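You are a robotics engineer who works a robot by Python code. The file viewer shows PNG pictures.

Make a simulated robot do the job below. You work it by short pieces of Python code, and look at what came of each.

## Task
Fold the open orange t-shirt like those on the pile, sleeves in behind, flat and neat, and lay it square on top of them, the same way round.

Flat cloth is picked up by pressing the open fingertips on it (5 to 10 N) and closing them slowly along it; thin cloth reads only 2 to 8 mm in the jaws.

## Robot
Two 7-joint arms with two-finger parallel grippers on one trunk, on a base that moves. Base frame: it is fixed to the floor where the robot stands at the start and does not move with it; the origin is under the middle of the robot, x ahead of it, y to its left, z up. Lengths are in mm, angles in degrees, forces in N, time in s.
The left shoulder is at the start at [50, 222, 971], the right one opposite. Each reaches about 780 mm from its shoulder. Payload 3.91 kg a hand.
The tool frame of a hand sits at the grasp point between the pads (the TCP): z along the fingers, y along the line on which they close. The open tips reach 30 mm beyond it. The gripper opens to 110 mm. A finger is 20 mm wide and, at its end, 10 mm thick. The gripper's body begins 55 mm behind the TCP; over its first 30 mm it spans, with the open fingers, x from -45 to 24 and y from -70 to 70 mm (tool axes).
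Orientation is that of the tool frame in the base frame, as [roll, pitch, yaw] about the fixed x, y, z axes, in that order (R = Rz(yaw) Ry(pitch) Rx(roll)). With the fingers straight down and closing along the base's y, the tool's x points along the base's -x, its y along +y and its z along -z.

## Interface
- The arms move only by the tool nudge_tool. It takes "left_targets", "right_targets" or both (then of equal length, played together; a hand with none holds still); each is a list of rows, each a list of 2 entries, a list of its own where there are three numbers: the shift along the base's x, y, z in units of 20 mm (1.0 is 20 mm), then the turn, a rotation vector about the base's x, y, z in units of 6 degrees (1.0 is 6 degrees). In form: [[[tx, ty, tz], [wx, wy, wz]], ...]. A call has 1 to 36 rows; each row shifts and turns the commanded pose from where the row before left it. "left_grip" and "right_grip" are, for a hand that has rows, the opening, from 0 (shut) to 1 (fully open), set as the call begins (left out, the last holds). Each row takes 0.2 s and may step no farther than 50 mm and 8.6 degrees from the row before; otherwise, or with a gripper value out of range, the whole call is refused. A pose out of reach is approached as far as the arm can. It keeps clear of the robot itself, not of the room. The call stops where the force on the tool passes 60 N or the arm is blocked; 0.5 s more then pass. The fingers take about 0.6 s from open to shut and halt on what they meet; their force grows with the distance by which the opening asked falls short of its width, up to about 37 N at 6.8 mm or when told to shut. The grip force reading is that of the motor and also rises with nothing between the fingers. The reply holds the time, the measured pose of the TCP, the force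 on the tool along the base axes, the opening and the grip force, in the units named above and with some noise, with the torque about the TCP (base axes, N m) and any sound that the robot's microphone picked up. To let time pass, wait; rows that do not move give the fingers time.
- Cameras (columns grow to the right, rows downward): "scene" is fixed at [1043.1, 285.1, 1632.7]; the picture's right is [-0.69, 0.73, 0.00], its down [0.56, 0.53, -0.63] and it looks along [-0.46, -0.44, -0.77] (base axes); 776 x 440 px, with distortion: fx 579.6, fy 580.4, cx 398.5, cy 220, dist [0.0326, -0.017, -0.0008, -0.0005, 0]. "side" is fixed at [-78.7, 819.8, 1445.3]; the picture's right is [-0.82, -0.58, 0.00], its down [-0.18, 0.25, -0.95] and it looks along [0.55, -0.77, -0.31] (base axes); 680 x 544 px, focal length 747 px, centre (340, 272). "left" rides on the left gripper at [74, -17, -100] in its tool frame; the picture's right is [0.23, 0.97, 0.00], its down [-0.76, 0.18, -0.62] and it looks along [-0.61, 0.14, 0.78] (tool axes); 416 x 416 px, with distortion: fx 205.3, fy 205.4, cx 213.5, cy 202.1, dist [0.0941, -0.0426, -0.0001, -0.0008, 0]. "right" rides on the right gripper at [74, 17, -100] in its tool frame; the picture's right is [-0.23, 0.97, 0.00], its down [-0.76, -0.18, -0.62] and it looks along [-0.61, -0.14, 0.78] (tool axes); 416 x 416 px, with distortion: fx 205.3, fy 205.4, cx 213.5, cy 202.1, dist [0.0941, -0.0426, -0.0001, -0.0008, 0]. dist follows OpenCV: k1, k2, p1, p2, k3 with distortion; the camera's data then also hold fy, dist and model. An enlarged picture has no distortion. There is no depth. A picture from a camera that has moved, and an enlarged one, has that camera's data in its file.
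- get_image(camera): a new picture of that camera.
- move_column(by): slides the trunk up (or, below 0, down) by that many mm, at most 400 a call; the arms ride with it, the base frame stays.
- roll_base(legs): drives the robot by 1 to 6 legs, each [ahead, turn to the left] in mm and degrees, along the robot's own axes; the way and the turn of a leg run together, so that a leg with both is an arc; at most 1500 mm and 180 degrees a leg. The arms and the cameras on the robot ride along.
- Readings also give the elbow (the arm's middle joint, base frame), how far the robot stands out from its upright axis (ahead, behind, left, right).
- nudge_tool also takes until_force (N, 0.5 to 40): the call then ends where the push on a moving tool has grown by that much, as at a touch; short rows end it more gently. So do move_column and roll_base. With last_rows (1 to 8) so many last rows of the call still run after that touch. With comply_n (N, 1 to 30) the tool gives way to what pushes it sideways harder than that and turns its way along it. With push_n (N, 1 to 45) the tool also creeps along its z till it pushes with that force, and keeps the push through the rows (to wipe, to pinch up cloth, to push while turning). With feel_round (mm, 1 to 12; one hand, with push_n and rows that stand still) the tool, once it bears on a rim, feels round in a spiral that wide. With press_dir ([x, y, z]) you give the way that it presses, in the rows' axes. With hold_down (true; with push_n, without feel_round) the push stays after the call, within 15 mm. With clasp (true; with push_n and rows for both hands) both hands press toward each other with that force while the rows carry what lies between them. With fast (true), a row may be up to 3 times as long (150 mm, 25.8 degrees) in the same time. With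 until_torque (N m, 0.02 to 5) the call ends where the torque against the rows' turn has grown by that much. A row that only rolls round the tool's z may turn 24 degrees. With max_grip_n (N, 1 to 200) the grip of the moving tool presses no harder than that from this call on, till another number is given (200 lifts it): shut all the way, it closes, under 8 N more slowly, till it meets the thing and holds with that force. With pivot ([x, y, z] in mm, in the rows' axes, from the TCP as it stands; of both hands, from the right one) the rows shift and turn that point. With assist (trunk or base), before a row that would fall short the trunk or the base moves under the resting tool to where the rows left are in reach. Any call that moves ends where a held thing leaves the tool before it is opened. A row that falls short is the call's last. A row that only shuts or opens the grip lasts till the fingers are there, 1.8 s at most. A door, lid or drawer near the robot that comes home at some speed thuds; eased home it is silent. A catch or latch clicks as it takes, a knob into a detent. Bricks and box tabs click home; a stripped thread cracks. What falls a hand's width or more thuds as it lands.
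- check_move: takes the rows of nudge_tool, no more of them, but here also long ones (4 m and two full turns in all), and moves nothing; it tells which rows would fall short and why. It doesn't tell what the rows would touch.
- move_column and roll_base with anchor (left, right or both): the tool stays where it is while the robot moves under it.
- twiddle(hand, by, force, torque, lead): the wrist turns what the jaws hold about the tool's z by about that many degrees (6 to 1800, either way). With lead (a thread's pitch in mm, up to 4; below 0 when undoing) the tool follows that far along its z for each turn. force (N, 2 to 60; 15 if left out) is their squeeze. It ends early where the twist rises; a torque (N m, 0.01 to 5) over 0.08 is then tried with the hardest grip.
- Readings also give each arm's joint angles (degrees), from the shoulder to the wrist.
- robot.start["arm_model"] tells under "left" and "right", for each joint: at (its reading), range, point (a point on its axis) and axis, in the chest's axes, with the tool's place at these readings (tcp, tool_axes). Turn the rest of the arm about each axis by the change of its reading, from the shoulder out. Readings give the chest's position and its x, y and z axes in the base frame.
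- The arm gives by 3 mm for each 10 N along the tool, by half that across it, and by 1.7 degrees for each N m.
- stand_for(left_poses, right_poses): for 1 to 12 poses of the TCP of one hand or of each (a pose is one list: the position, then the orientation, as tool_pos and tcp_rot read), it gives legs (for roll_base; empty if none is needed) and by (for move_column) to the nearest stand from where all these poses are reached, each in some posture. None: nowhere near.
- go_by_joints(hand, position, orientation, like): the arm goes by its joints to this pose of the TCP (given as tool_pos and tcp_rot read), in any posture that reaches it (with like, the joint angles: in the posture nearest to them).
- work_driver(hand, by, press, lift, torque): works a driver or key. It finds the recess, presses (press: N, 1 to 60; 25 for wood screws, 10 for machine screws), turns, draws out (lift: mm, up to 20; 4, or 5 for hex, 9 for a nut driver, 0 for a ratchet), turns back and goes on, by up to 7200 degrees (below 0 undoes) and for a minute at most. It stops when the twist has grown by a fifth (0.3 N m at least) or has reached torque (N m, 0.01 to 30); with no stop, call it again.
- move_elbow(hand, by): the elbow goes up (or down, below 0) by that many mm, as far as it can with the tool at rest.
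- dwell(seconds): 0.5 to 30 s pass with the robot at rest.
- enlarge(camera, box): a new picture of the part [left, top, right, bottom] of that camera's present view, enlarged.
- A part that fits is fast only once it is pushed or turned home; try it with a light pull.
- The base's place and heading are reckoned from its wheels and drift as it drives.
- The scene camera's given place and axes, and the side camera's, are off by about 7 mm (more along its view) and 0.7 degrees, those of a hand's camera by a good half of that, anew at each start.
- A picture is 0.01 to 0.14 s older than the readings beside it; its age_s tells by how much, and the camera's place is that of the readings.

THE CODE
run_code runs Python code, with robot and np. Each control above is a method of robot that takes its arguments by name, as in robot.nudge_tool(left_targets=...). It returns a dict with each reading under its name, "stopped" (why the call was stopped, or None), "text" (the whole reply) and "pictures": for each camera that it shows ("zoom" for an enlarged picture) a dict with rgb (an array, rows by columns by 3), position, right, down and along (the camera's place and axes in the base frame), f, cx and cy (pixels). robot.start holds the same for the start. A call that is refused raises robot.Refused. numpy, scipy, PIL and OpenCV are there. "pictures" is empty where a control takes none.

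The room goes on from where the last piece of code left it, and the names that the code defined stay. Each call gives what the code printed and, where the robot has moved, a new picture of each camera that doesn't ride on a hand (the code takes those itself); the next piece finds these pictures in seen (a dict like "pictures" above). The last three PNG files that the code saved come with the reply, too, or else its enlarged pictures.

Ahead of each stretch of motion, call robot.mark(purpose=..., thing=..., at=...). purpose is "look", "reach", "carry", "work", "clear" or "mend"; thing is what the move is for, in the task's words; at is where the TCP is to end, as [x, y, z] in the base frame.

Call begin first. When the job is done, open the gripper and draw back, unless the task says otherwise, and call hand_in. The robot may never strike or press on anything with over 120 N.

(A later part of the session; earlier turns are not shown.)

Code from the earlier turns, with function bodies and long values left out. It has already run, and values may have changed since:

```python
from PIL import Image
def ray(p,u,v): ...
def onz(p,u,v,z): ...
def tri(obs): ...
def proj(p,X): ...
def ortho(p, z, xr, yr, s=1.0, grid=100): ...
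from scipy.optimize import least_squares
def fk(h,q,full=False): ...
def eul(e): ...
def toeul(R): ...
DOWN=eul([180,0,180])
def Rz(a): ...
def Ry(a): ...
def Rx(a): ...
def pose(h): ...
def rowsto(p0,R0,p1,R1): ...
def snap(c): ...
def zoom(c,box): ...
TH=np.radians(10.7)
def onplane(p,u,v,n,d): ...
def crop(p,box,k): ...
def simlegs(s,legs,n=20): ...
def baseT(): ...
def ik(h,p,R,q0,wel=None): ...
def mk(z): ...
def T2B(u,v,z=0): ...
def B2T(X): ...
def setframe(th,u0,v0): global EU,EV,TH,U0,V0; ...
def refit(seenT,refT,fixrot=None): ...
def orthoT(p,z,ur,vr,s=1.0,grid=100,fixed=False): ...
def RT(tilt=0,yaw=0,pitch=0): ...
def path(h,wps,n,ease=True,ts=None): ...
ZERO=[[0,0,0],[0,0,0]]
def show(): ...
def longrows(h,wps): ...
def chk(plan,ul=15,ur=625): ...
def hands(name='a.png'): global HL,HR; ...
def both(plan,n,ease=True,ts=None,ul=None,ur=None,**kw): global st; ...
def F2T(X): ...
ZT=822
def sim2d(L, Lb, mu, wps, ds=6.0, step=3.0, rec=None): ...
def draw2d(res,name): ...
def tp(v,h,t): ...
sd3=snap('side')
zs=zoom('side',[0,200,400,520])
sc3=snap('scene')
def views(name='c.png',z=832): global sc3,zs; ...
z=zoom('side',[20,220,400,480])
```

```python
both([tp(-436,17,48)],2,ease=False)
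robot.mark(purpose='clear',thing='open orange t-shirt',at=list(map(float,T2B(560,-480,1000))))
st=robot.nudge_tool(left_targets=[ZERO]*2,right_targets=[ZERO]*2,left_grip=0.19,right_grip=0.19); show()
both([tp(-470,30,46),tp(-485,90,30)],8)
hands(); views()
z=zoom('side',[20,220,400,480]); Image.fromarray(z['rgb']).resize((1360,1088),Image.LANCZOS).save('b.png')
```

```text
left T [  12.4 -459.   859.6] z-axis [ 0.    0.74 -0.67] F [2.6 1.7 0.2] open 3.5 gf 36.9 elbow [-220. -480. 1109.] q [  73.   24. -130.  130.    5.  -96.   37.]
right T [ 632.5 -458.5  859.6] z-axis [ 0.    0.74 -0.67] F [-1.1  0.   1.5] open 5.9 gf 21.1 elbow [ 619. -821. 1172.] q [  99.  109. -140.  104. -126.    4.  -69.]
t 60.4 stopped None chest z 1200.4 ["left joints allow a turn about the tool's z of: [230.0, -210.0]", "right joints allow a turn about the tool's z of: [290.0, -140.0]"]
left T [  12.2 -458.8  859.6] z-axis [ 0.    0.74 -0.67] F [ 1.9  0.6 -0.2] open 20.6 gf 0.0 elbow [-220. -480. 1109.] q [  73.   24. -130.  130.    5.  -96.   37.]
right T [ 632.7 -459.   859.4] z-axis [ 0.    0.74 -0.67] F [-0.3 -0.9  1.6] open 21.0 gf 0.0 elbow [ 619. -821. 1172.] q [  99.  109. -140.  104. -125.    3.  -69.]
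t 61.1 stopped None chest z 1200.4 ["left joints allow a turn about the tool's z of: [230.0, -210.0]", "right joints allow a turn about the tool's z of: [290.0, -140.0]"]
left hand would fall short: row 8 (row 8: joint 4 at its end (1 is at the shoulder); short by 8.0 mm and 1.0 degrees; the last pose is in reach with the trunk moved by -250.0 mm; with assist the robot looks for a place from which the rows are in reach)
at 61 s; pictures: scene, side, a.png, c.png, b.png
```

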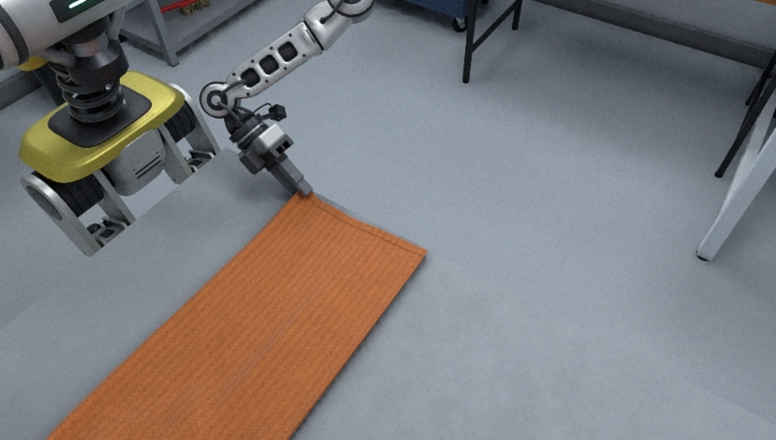

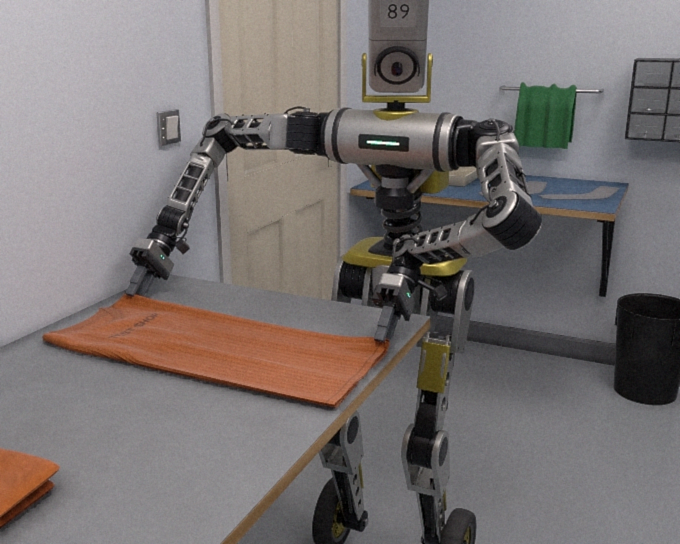

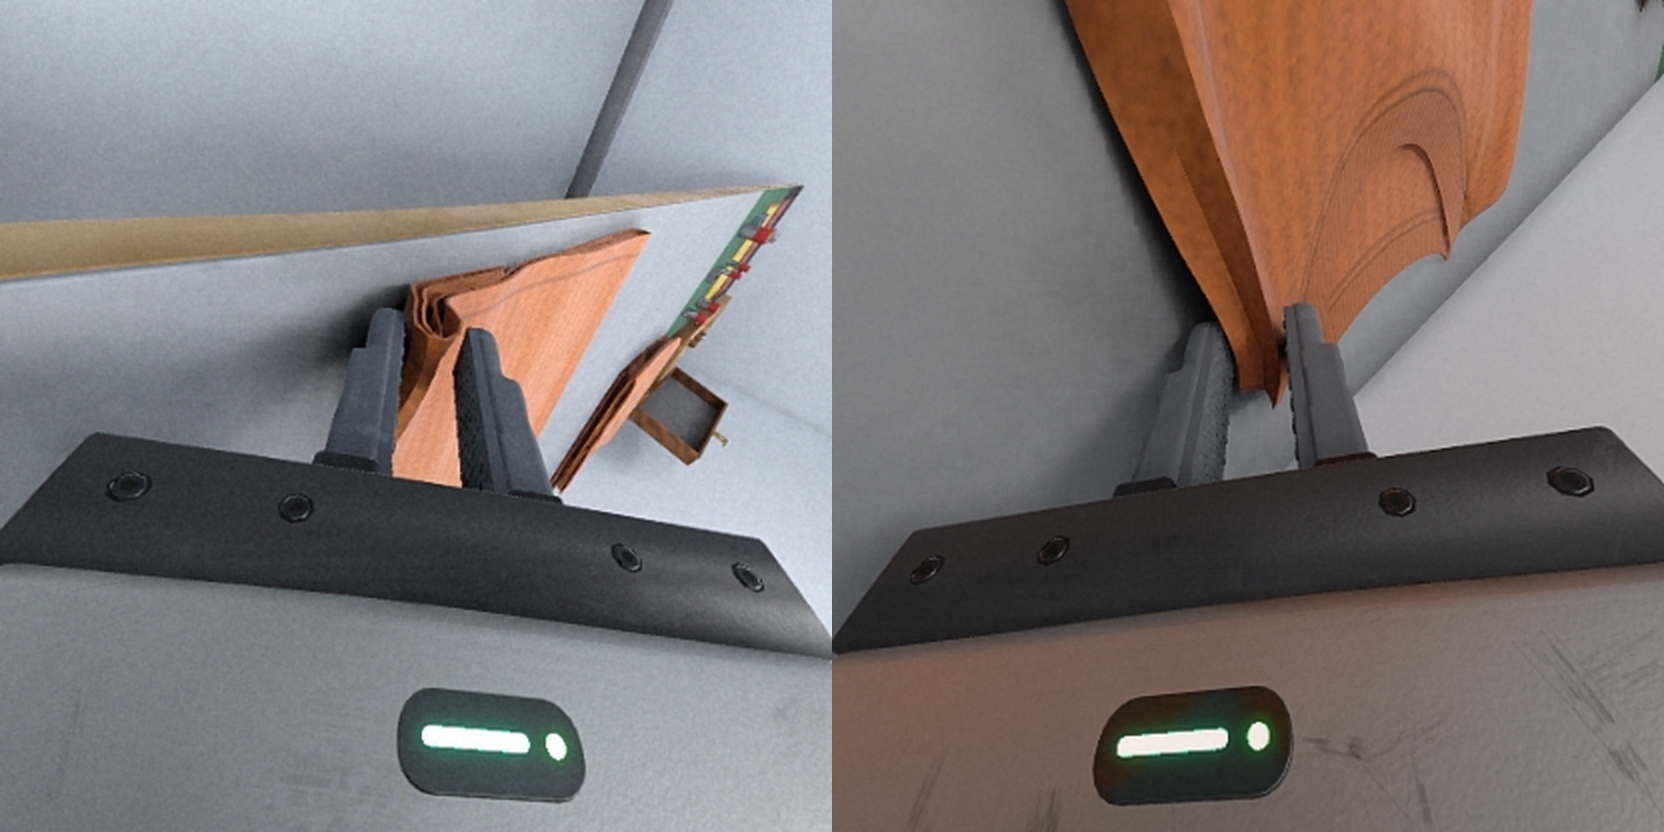

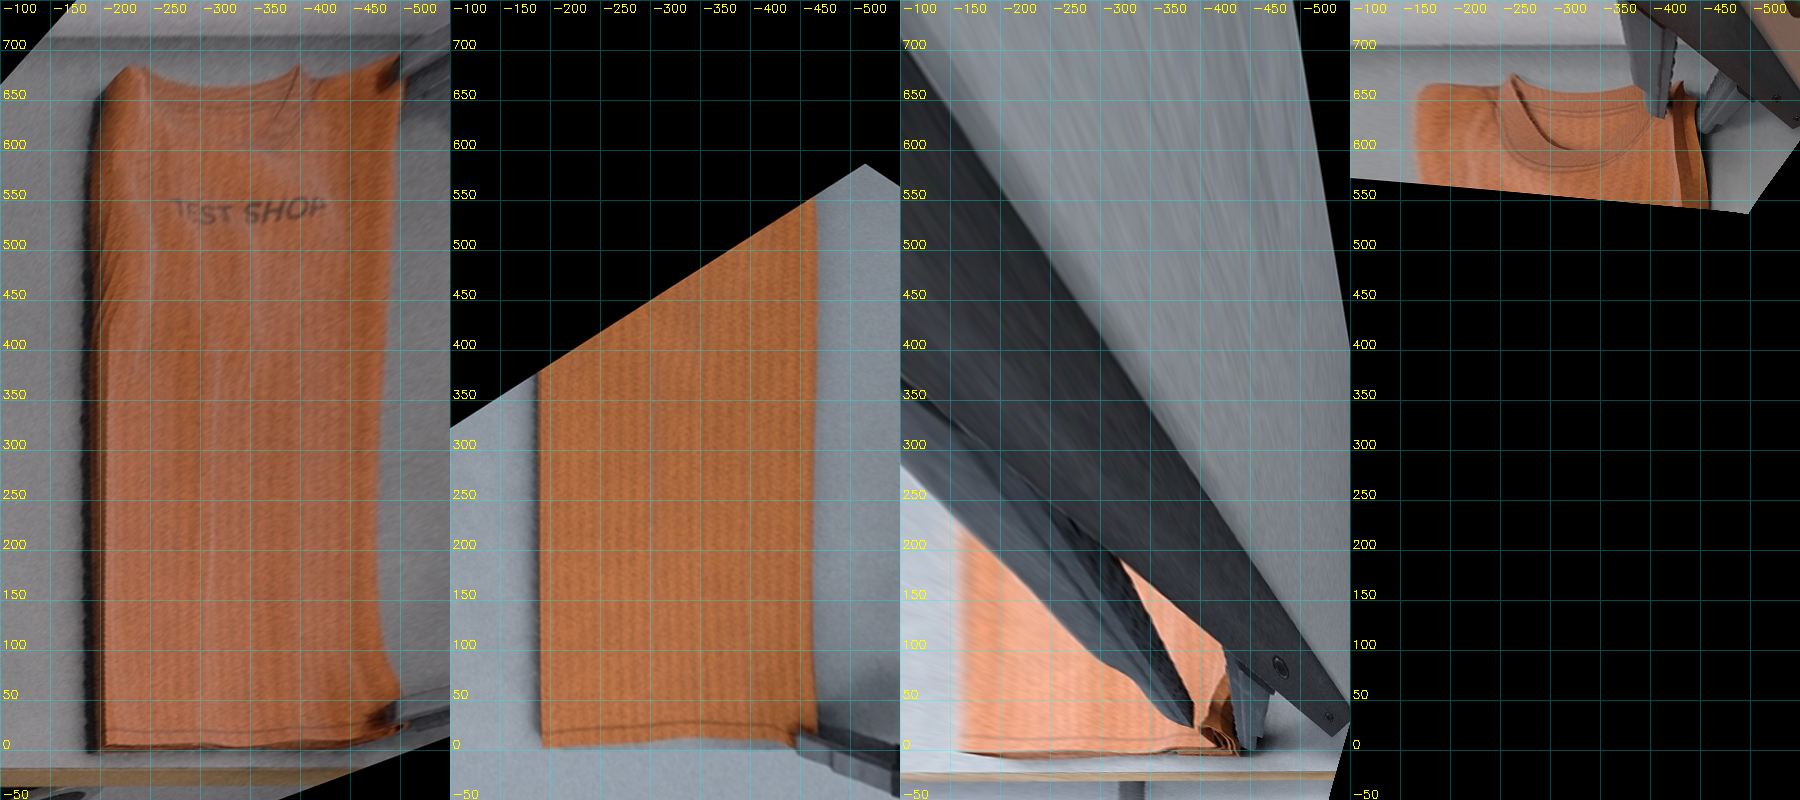

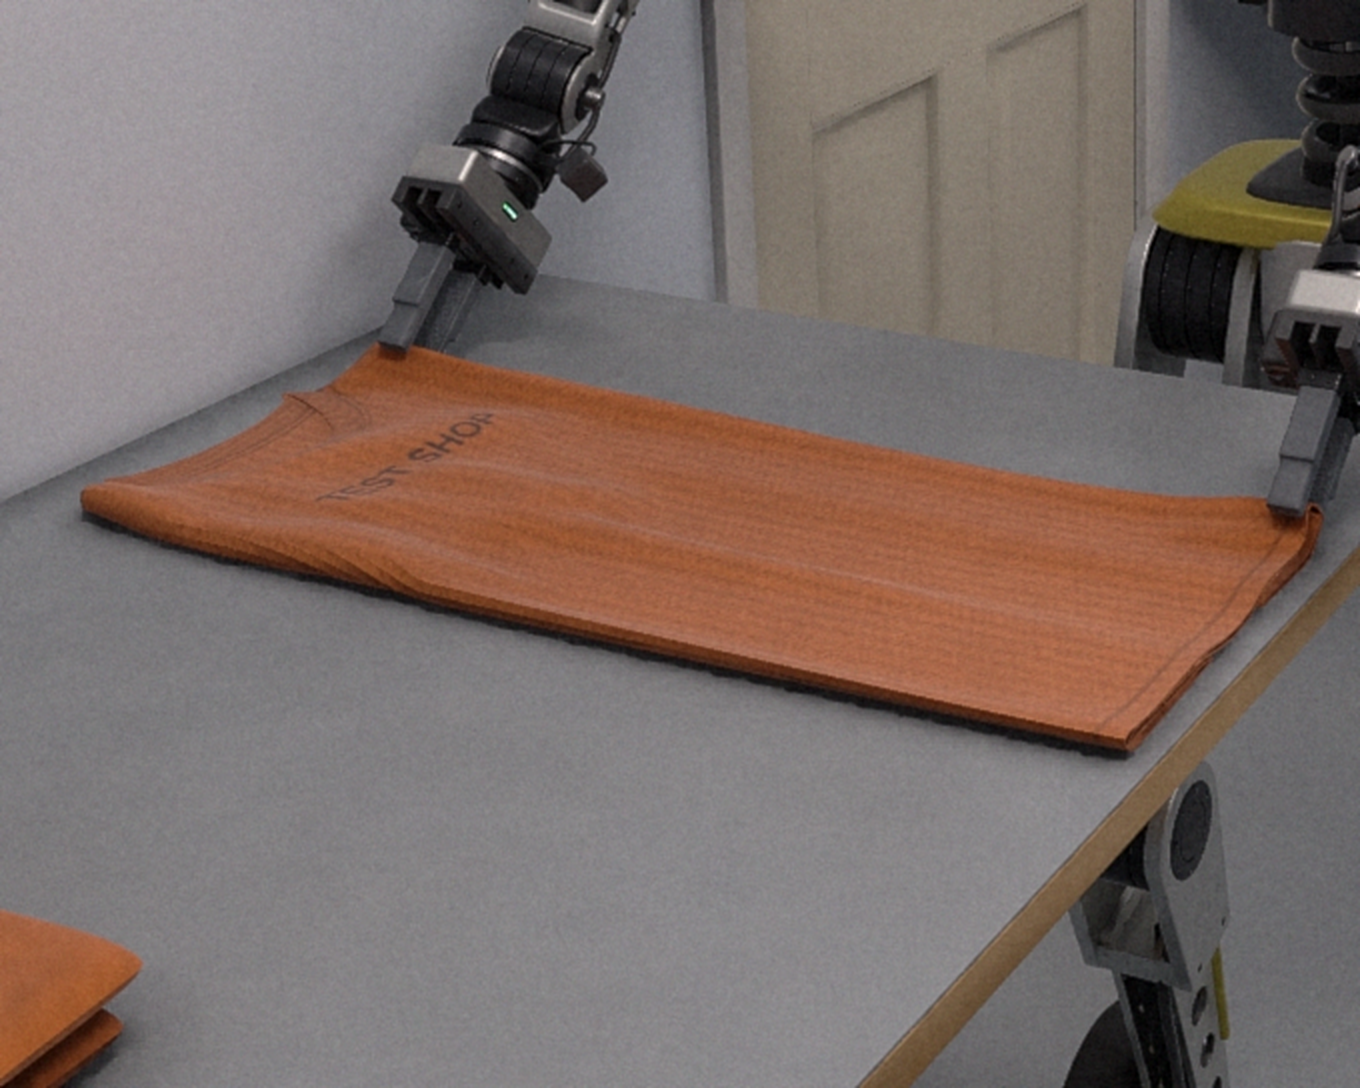

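```python
def two(wl,wr,n,ease=True,ts=None,dry=False,**kw):
    global st
    rl=path('left',wl,n,ease,ts); rr=path('right',wr,n,ease,ts)
    c=robot.check_move(left_targets=rl,right_targets=rr)['text']
    if dry or 'every row' not in c: print(c); return False
    st=robot.nudge_tool(left_targets=rl,right_targets=rr,**kw); show(); return True
def W_(u,v,h,t): a=tp(v,h,t); return (T2B(u,a[0],a[1]),RT(t))
robot.mark(purpose='clear',thing='open orange t-shirt',at=list(map(float,T2B(225,-430,1200))))
ok=two([W_(12,-466,30,44),W_(10,-474,80,26),W_(0,-430,350,8)],[W_(632,-466,30,44),W_(620,-474,80,26),W_(230,-430,350,8)],24,ts=[0,.17,.33,1])
hands(); views()
z=zoom('side',[20,220,400,480]); Image.fromarray(z['rgb']).resize((1360,1088),Image.LANCZOS).save('b.png')
```

```text
left T [ 6.0000e-01 -4.3480e+02  1.2015e+03] z-axis [-0.    0.14 -0.99] F [0.7 0.1 0.4] open 20.6 gf 0.2 elbow [-271. -514. 1309.] q [ 114.   36.  -79.  113.  111. -103.   -9.]
right T [ 230.  -434.8 1202.3] z-axis [ 0.    0.14 -0.99] F [-1.2 -0.9  1.2] open 21.0 gf 0.2 elbow [ 501. -520. 1310.] q [115.  38. -80. 114. -69. 103. -10.]
t 66.4 stopped None chest z 1201.3 ["left joints allow a turn about the tool's z of: [160.0, -220.0]", "right joints allow a turn about the tool's z of: [190.0, -160.0]"]
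at 66 s; pictures: scene, side, a.png, c.png, b.png
```

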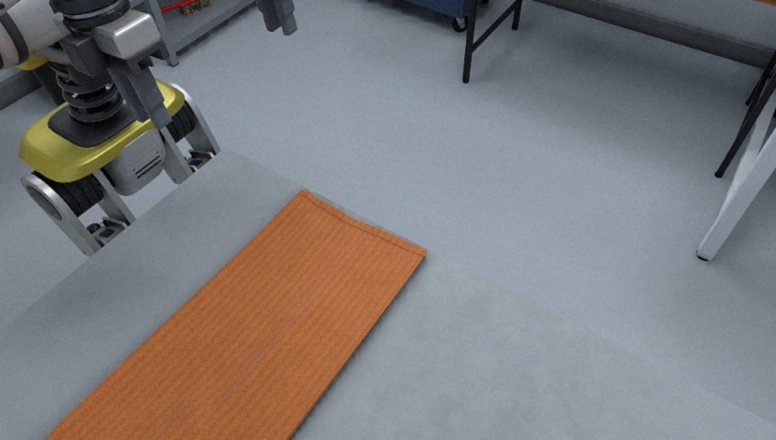

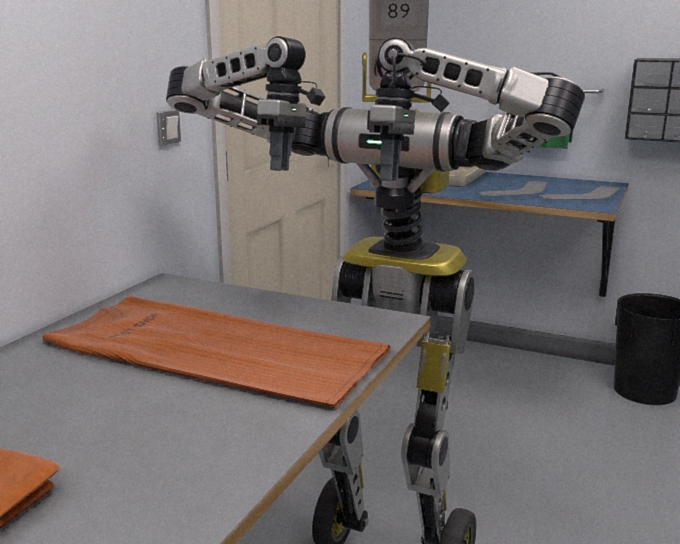

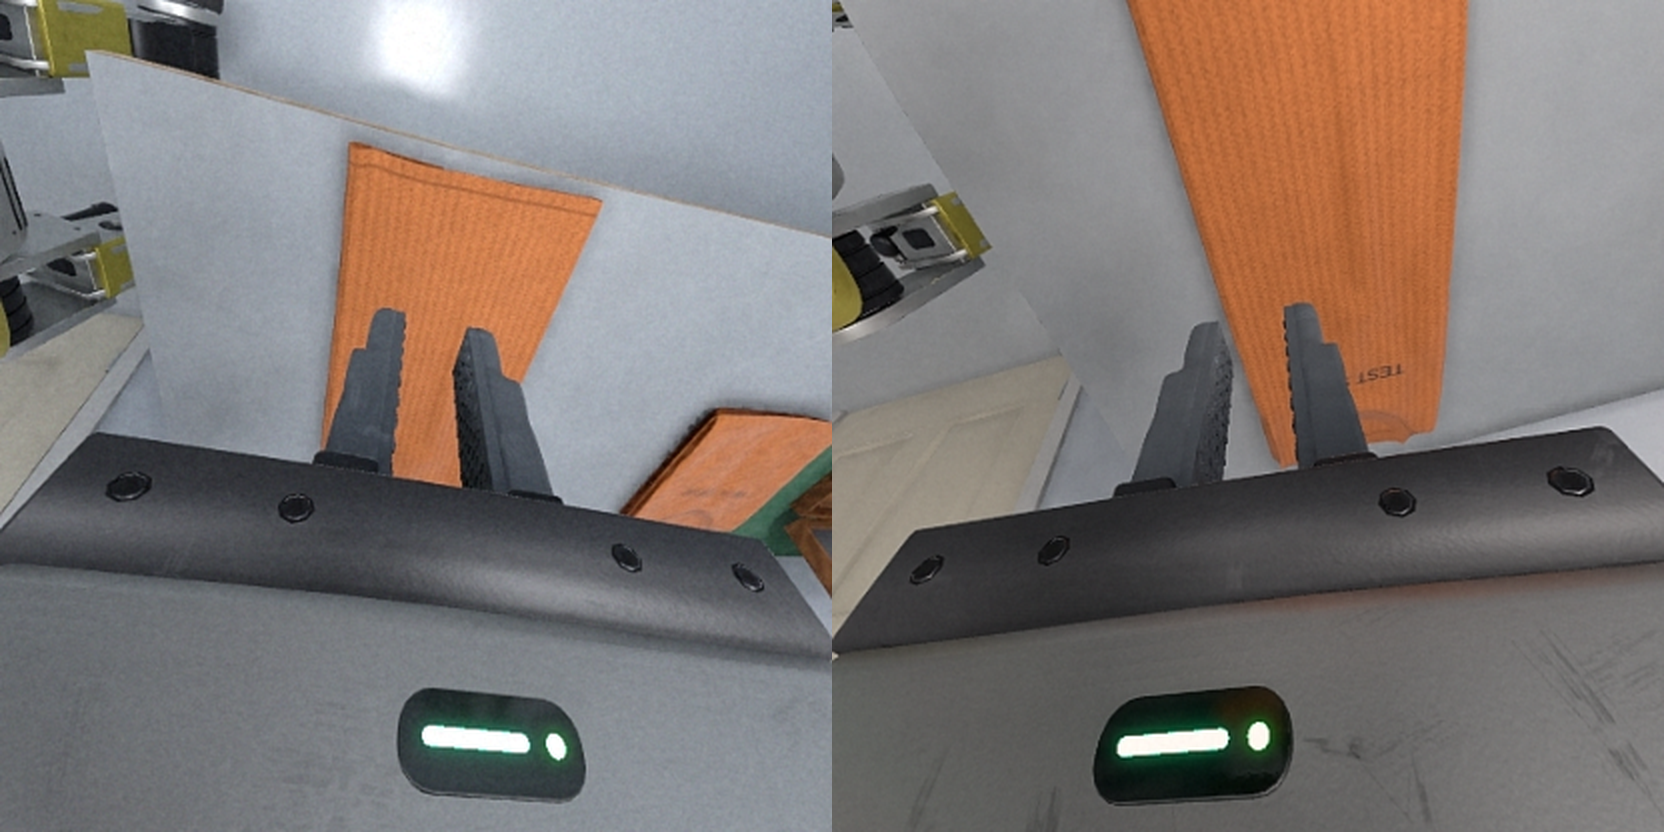

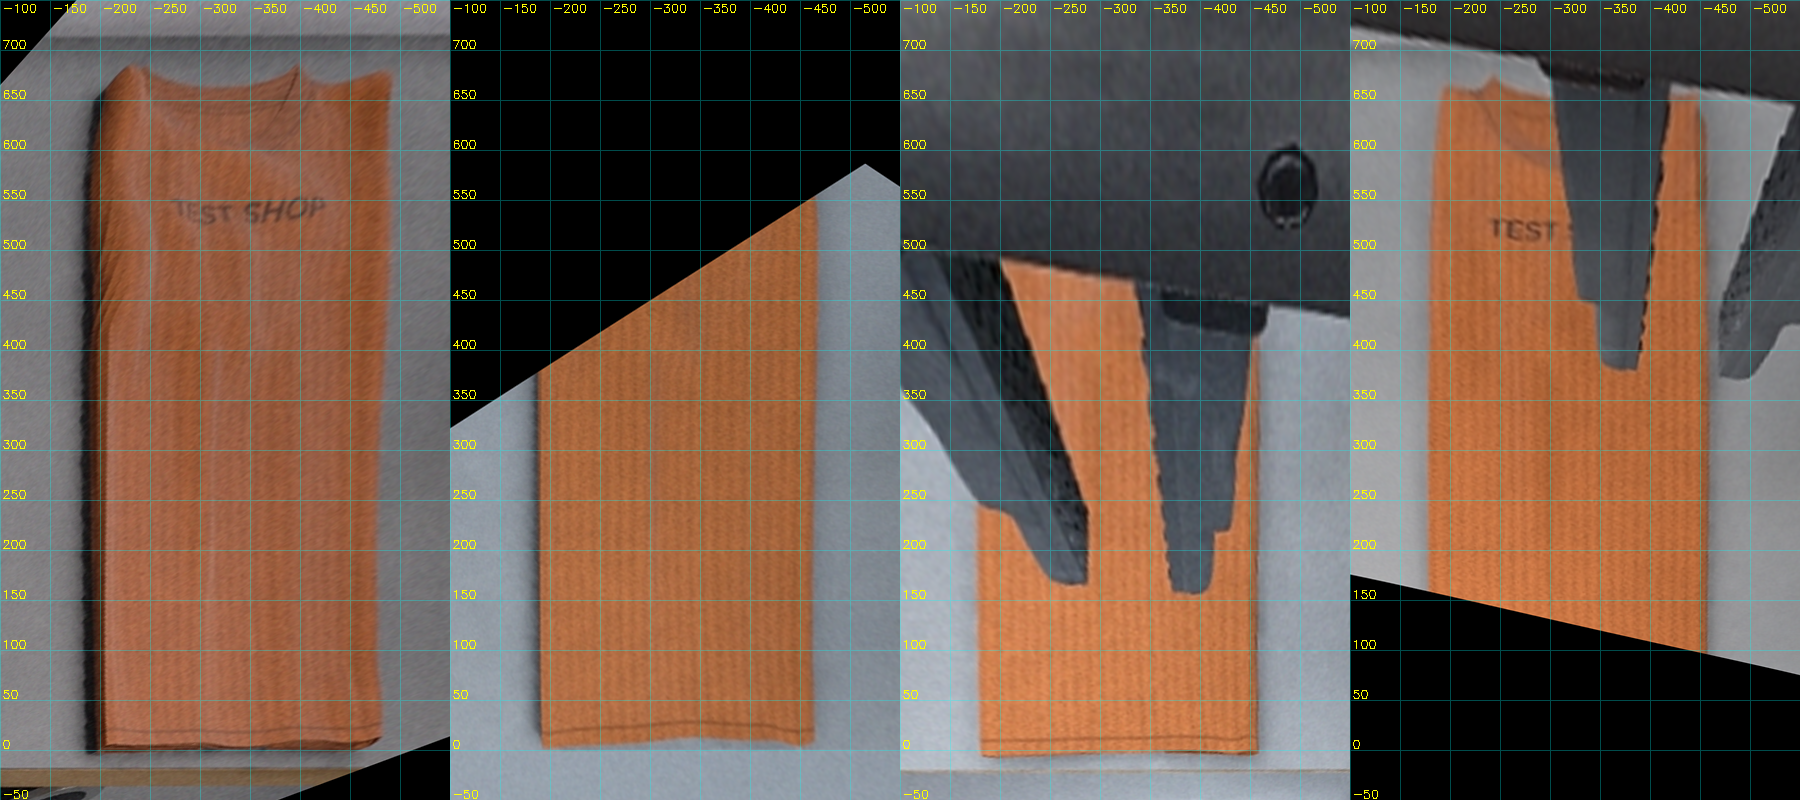

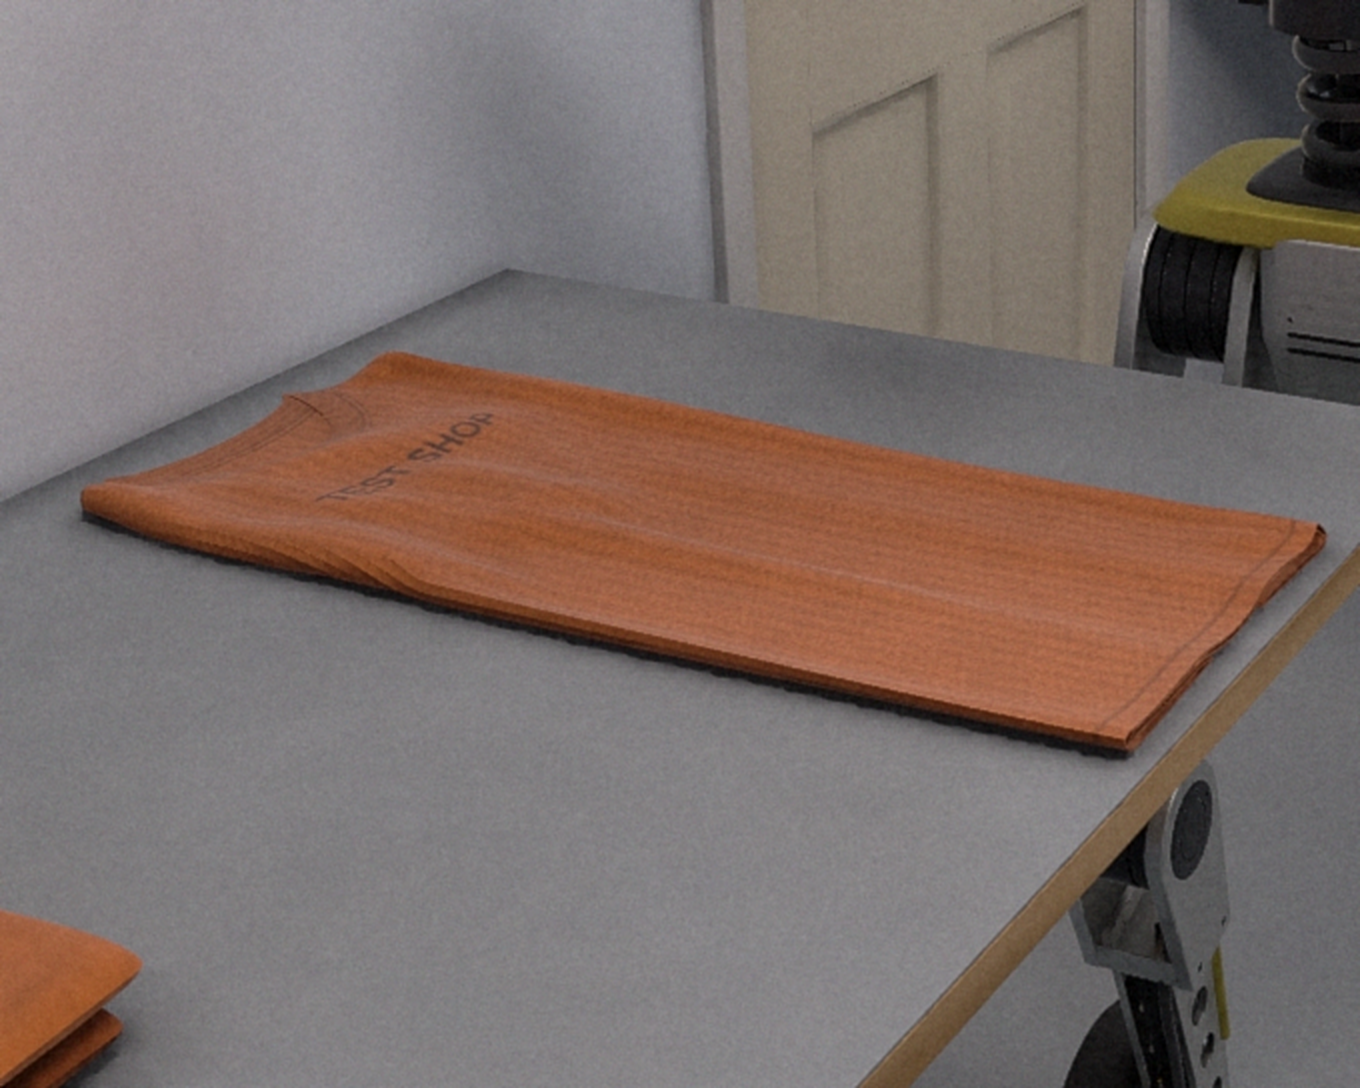

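```python
s0=baseT(); print(s0)
def mk(z): return [[-220.,75.],[float(z[0]),0.],[float(z[1]),float(-(s0[2]+75))]]
sol=least_squares(lambda z:simlegs(s0,mk(z))[-1,:2]-[-200,-319],[400,900])
legs=mk(sol.x); tr=simlegs(s0,legs); print(legs,tr[-1])
def clearance(tr,pts=((20,215),(20,-215),(-250,215),(-250,-215),(-100,240),(-100,-240))):
    m=1e9
    for x,y,h in tr:
        c,s=np.cos(np.radians(h)),np.sin(np.radians(h))
        for a,b in pts:
            u,v=x+a*c-b*s,y+a*s+b*c
            m=min(m,np.hypot(max(-19-u,0),max(-672-v,0)))
    return m
print('clear',clearance(tr), 'extent u',tr[:,0].min(),tr[:,0].max(),'v',tr[:,1].min())
```

```text
(np.float64(112.31322935545188), np.float64(-792.8766341286828), np.float64(89.91645283386686))
[[-220.0, 75.0], [520.9265199925412, 0.0], [732.8361014044712, -164.91645283386686]] [-2.00000000e+02 -3.19000000e+02  8.70414851e-14]
clear 0.0 extent u -454.80478279293754 236.6670892730367 v -955.4279702799802
at 66 s; pictures: none, as the robot has not moved
```

```python
def clearance(tr):
    pts=[(a,b) for a in(20,-60,-140,-230) for b in(-225,-110,0,110,225)]
    m=1e9
    for x,y,h in tr:
        c,s=np.cos(np.radians(h)),np.sin(np.radians(h))
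        for a,b in pts:
            u,v=x+a*c-b*s,y+a*s+b*c
            m=min(m,np.hypot(max(-19-u,0),max(-672-v,0)))
    return m
for back,turn,pre in[(-260,80,0),(-300,75,0),(-200,80,-80),(-150,70,-150),(-150,80,-120),(-350,70,0)]:
    def mk(z): return ([[float(pre),0.]] if pre else [])+[[float(back),float(turn)],[float(z[0]),0.],[float(z[1]),float(-(s0[2]+turn))]]
    sol=least_squares(lambda z:simlegs(s0,mk(z))[-1,:2]-[-200,-319],[400,900])
    legs=mk(sol.x); tr=simlegs(s0,legs); print(np.round(legs).tolist(),'clear',round(clearance(tr)), 'u',tr[:,0].min().round(),tr[:,0].max().round(),'v',tr[:,1].min().round())
```

```text
[[-260.0, 80.0], [524.0, 0.0], [845.0, -170.0]] clear 25 u -485.0 266.0 v -977.0
[[-300.0, 75.0], [574.0, 0.0], [799.0, -165.0]] clear 28 u -478.0 282.0 v -1015.0
[[-80.0, 0.0], [-200.0, 80.0], [492.0, 0.0], [909.0, -170.0]] clear 68 u -506.0 230.0 v -1014.0
[[-150.0, 0.0], [-150.0, 70.0], [524.0, 0.0], [805.0, -160.0]] clear 65 u -488.0 193.0 v -1058.0
[[-120.0, 0.0], [-150.0, 80.0], [463.0, 0.0], [924.0, -170.0]] clear 78 u -511.0 201.0 v -1019.0
[[-350.0, 70.0], [632.0, 0.0], [757.0, -160.0]] clear 32 u -471.0 300.0 v -1062.0
at 66 s; pictures: none, as the robot has not moved
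```

```python
back,turn,pre=-160,78,-210
def mk(z): return [[float(pre),0.],[float(back),float(turn)],[float(z[0]),0.],[float(z[1]),float(-(s0[2]+turn)/2)],[float(z[2]),float(-(s0[2]+turn)/2)]]
sol=least_squares(lambda z:np.r_[simlegs(s0,mk(z))[-1,:2]-[-205,-319],(z[2]-450)*.1],[400,500,450])
legs=mk(sol.x); tr=simlegs(s0,legs); print(np.round(legs).tolist(),'clear',round(clearance(tr)), 'u',tr[:,0].min().round(),tr[:,0].max().round(),'v',tr[:,1].min().round())
if clearance(tr)>110:
    robot.mark(purpose='reach',thing='orange t-shirt (mid-length, for the half fold)',at=list(map(float,T2B(155,-433,1200))))
    st=robot.roll_base(legs=legs); show(); print(baseT())
    hands()
    Image.fromarray(np.hstack([orthoT(HL,828,(-100,750),(-750,0),1.2,50),orthoT(HR,828,(-100,750),(-750,0),1.2,50)])).save('b.png')
```

```text
[[-210.0, 0.0], [-160.0, 78.0], [406.0, 0.0], [594.0, -84.0], [450.0, -84.0]] clear 111 u -512.0 205.0 v -1118.0
left T [ 137.4 -230.1 1201.4] z-axis [ 0.14  0.   -0.99] F [ 1.2 -0.8  0.5] open 20.6 gf 0.1 elbow [  58.   43. 1309.] q [ 114.   36.  -79.  113.  111. -103.   -9.]
right T [ 137.3 -460.  1201.9] z-axis [ 0.14  0.   -0.99] F [0.8 0.3 0.8] open 21.0 gf 0.0 elbow [  51. -730. 1309.] q [115.  38. -80. 114. -69. 103. -10.]
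t 80.5 stopped None chest z 1201.4 ['cut short: leg 4, 5']
(np.float64(-219.79373205730468), np.float64(-337.7739136564955), np.float64(-0.08354716613314572))
at 80 s; pictures: scene, side, a.png, b.png
```

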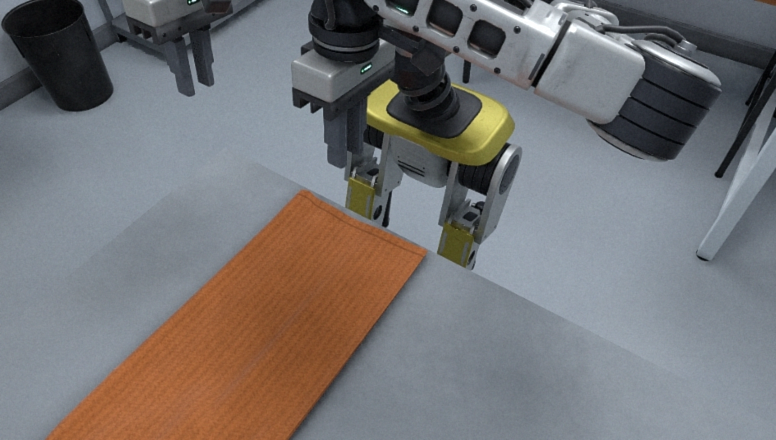

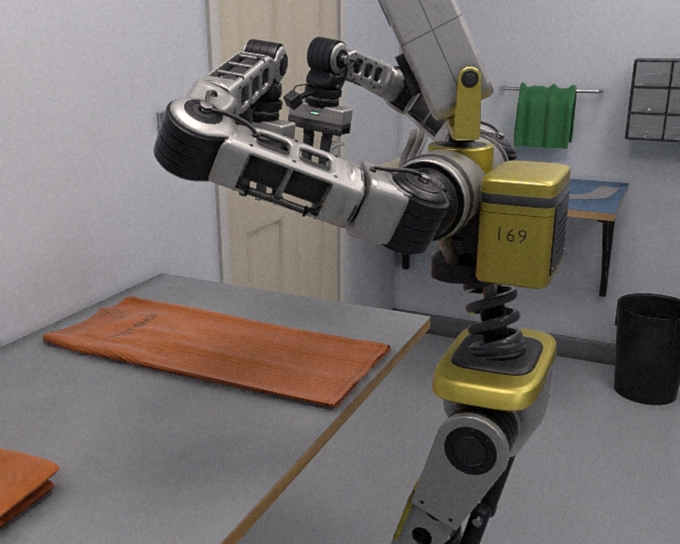

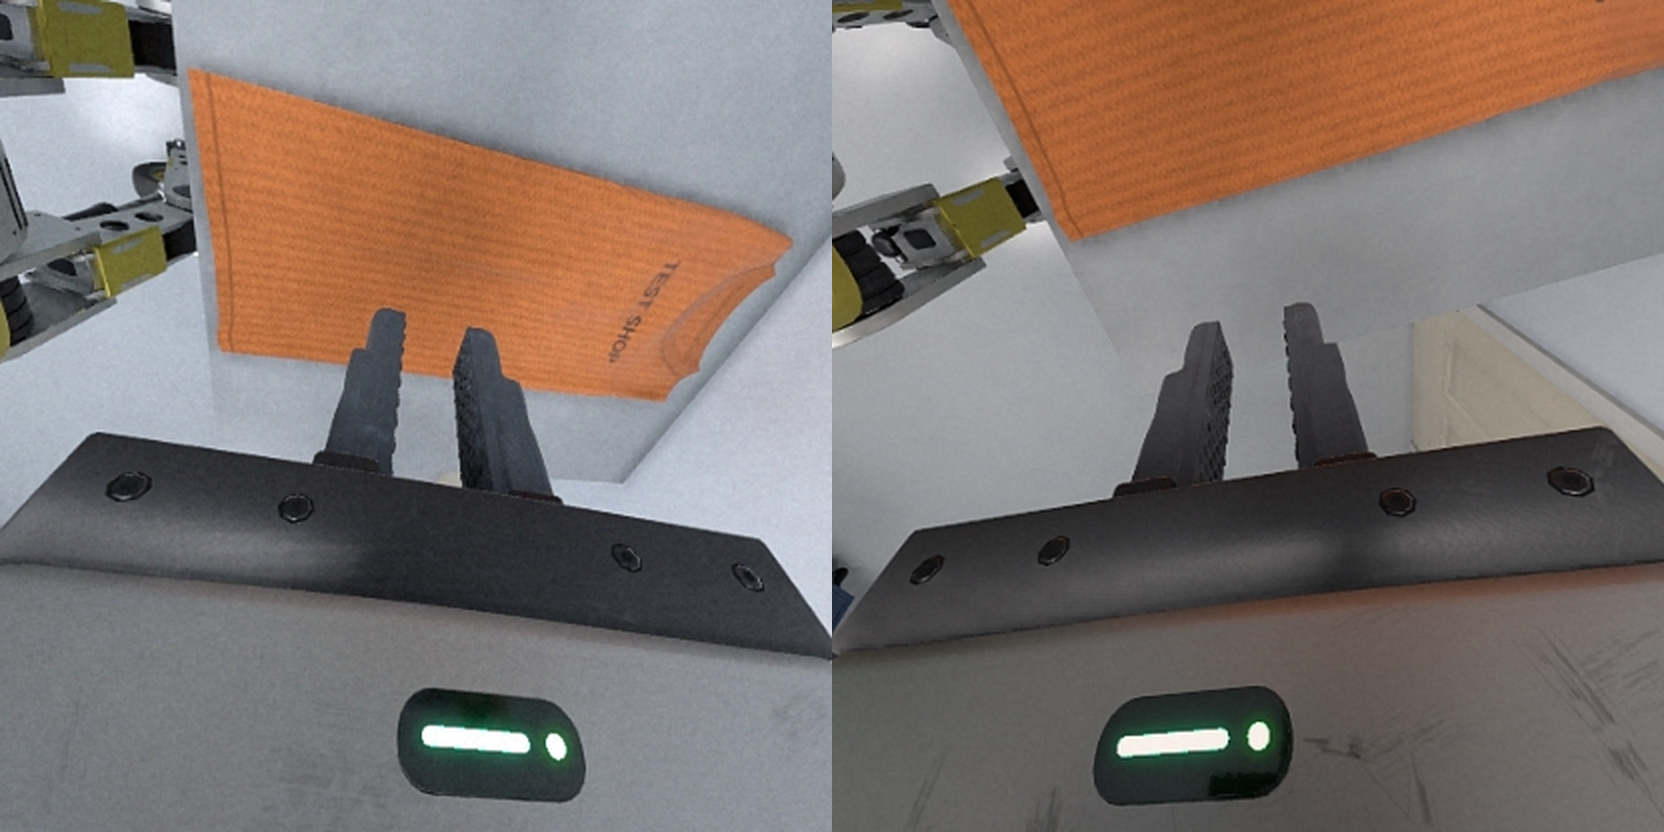

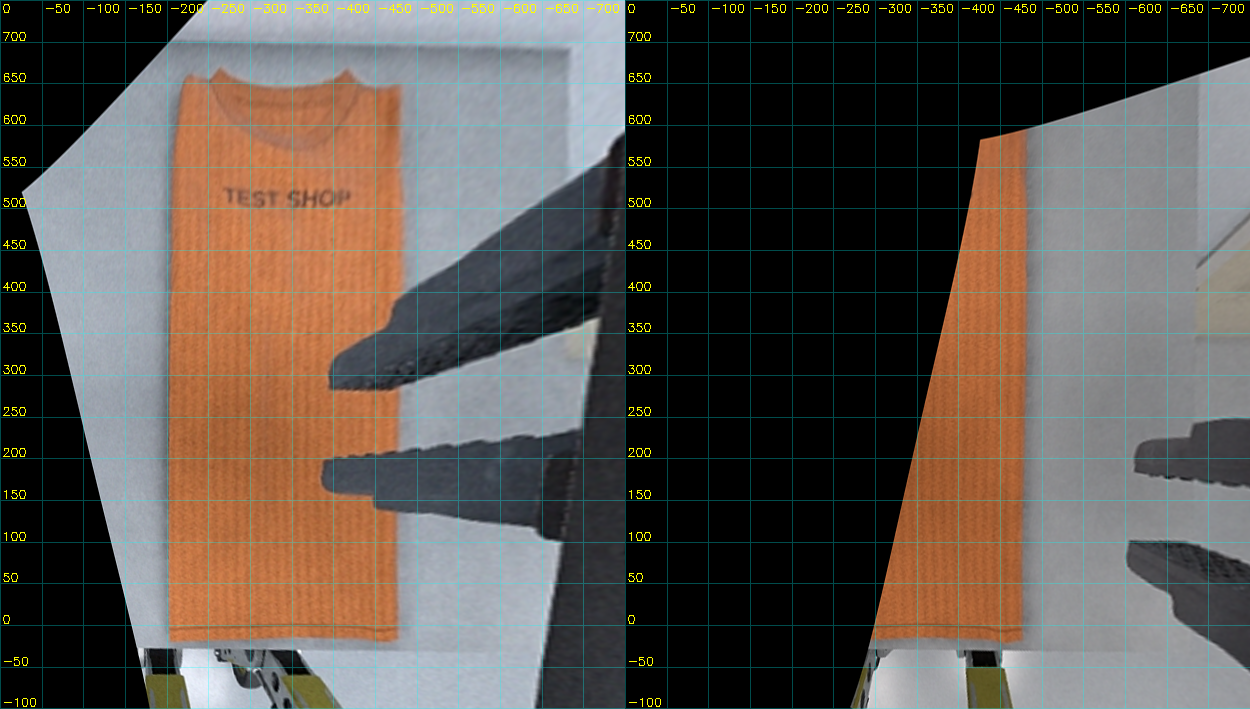

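```python
def RF(t=0,yaw=0): return Rz(np.degrees(TH)+yaw)*Rz(-90)*Rx(t)*DOWN
def P_(u,v,h,t,yaw=0): return (T2B(u-30*np.sin(np.radians(t)),v,ZT+h+30*np.cos(np.radians(t))),RF(t,yaw))
print(np.degrees((RF(8)*pose('left')[1].inv()).as_rotvec()))
VLh,VRh=-255,-425
def both2(plan,n,**kw): return two([P_(u,VLh,h,t) for u,h,t in plan],[P_(u,VRh,h,t) for u,h,t in plan],n,**kw)
both2([(310,45,0),(310,0,0),(300,200,15),(250,400,30),(480,390,50),(180,55,65)],36,dry=True)
robot.mark(purpose='reach',thing='orange t-shirt (mid-length, for the half fold)',at=list(map(float,T2B(310,VRh,855))))
both2([(290,170,3),(310,45,0)],15,left_grip=0.55,right_grip=0.55)
hands()
Image.fromarray(np.hstack([orthoT(HL,830,(-50,720),(-520,-160),1,50),orthoT(HR,830,(-50,720),(-520,-160),1,50)])).save('b.png')
```

```text
[-0.09806432 -0.01958054  0.18354712]
right hand would fall short: row 36 (row 36: joint 3, 5 at its end (1 is at the shoulder); short by 47.0 mm and 1.0 degrees; another posture of the arm reaches the last pose; with assist the robot looks for a place from which the rows are in reach)
left T [ 308.9 -254.3  897.2] z-axis [ 0.01  0.   -1.  ] F [-0.3 -1.7  2.7] open 60.5 gf 0.0 elbow [ 116.  -49. 1154.] q [ 80.  17. -98.  67.  85. -77. -39.]
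right T [ 308.7 -424.8  897.2] z-axis [ 0. -0. -1.] F [ 0.3 -0.6  1.2] open 60.2 gf 0.1 elbow [ 115. -630. 1155.] q [ 81.  17. -98.  67. -94.  76. -39.]
t 84.0 stopped None chest z 1204.4 ["left joints allow a turn about the tool's z of: [130.0, -210.0]", "right joints allow a turn about the tool's z of: [210.0, -130.0]"]
at 84 s; pictures: scene, side, a.png, b.png
```

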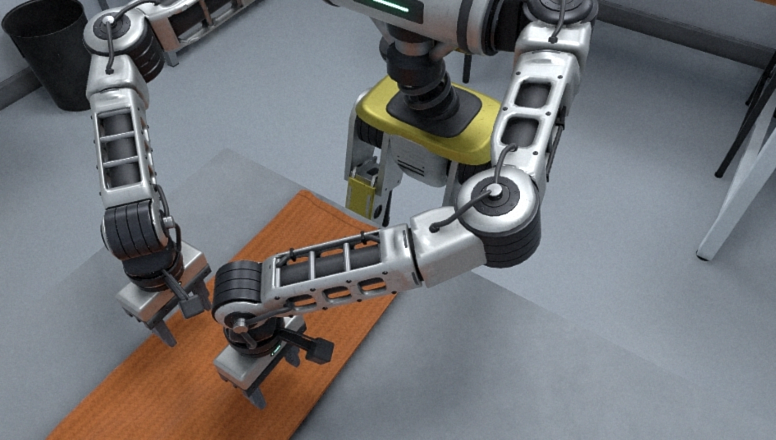

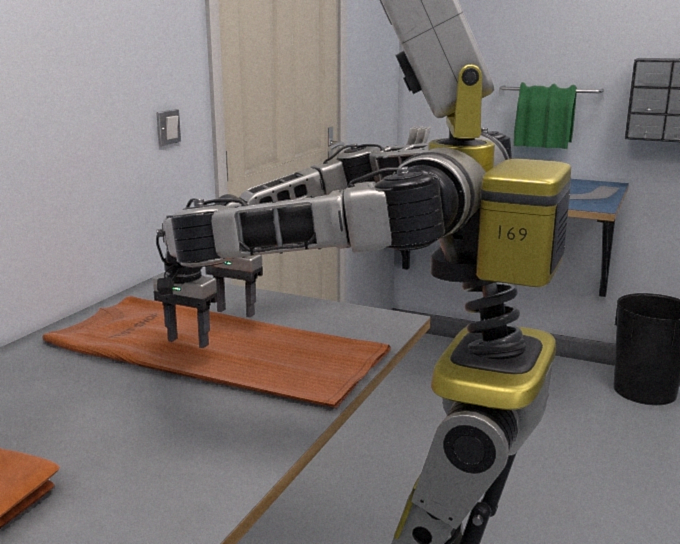

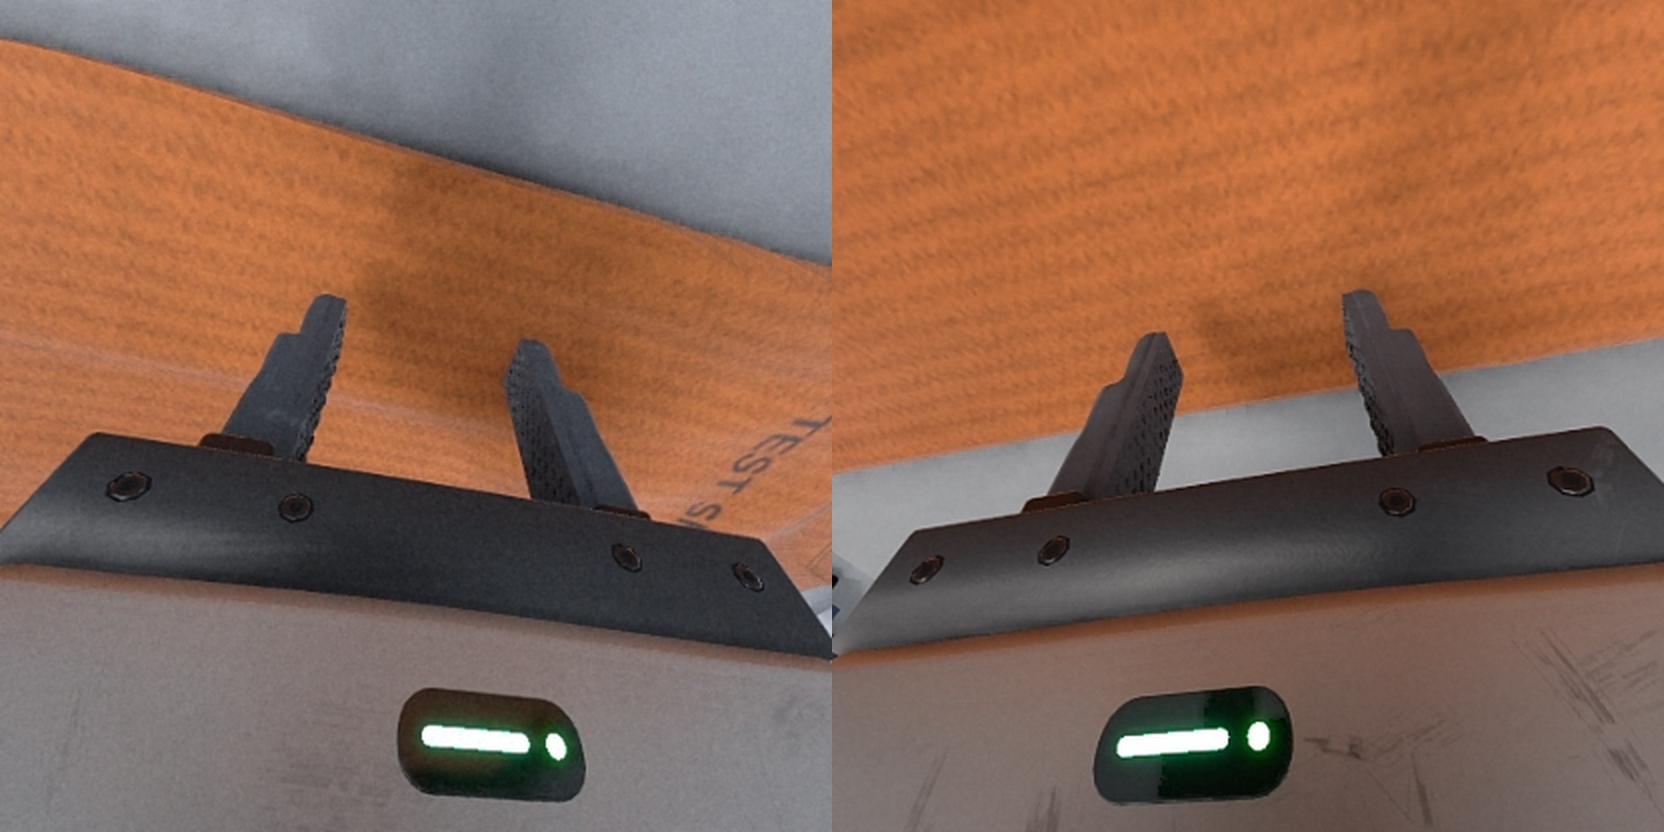

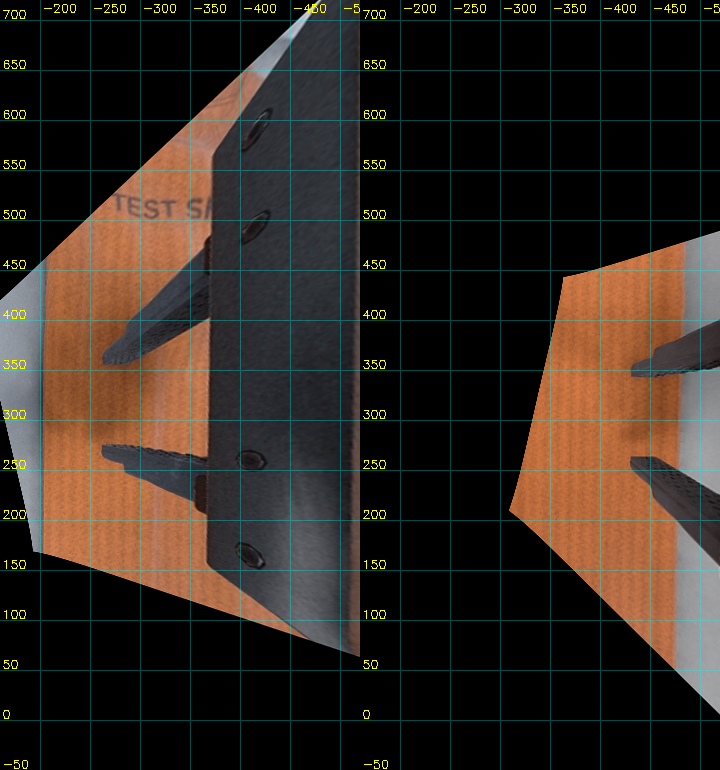

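```python
def chk2(plan):
    return robot.check_move(left_targets=longrows('left',[P_(u,VLh,h,t) for u,h,t in plan]),right_targets=longrows('right',[P_(u,VRh,h,t) for u,h,t in plan]))['text']
for uend in (180,215):
  for tend in (45,55,65):
    for tmid in (45,60):
        plan=[(310,0,0),(300,200,15),(250,400,30),(uend+310,390,tmid),(uend+150,210,(tmid+tend)/2),(uend,60,tend),(uend-45,75,tend-3),(uend-50,160,30)]
        print(uend,tend,tmid,chk2(plan)[:260])
```

```text
180 45 45 every row is in reach
180 45 60 every row is in reach
180 55 45 every row is in reach
180 55 60 every row is in reach
180 65 45 right hand would fall short: row 6 (row 6: joint 3, 5 at its end (1 is at the shoulder); short by 23.0 mm and 1.0 degrees; another posture of the arm reaches the last pose; with assist the robot looks for a place from which the rows are in reach)
180 65 60 right hand would fall short: row 6 (row 6: joint 3, 5 at its end (1 is at the shoulder); short by 33.0 mm and 1.0 degrees; another posture of the arm reaches the last pose; with assist the robot looks for a place from which the rows are in reach)
215 45 45 every row is in reach
215 45 60 every row is in reach
215 55 45 every row is in reach
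215 55 60 every row is in reach
215 65 45 right hand would fall short: row 6 (row 6: joint 3, 5 at its end (1 is at the shoulder); short by 30.0 mm and 2.0 degrees; another posture of the arm reaches the last pose; with assist the robot looks for a place from which the rows are in reach)
215 65 60 right hand would fall short: row 6 (row 6: joint 3, 5 at its end (1 is at the shoulder); short by 33.0 mm and 1.0 degrees; another posture of the arm reaches the last pose; with assist the robot looks for a place from which the rows are in reach)
at 84 s; pictures: scene, side
```

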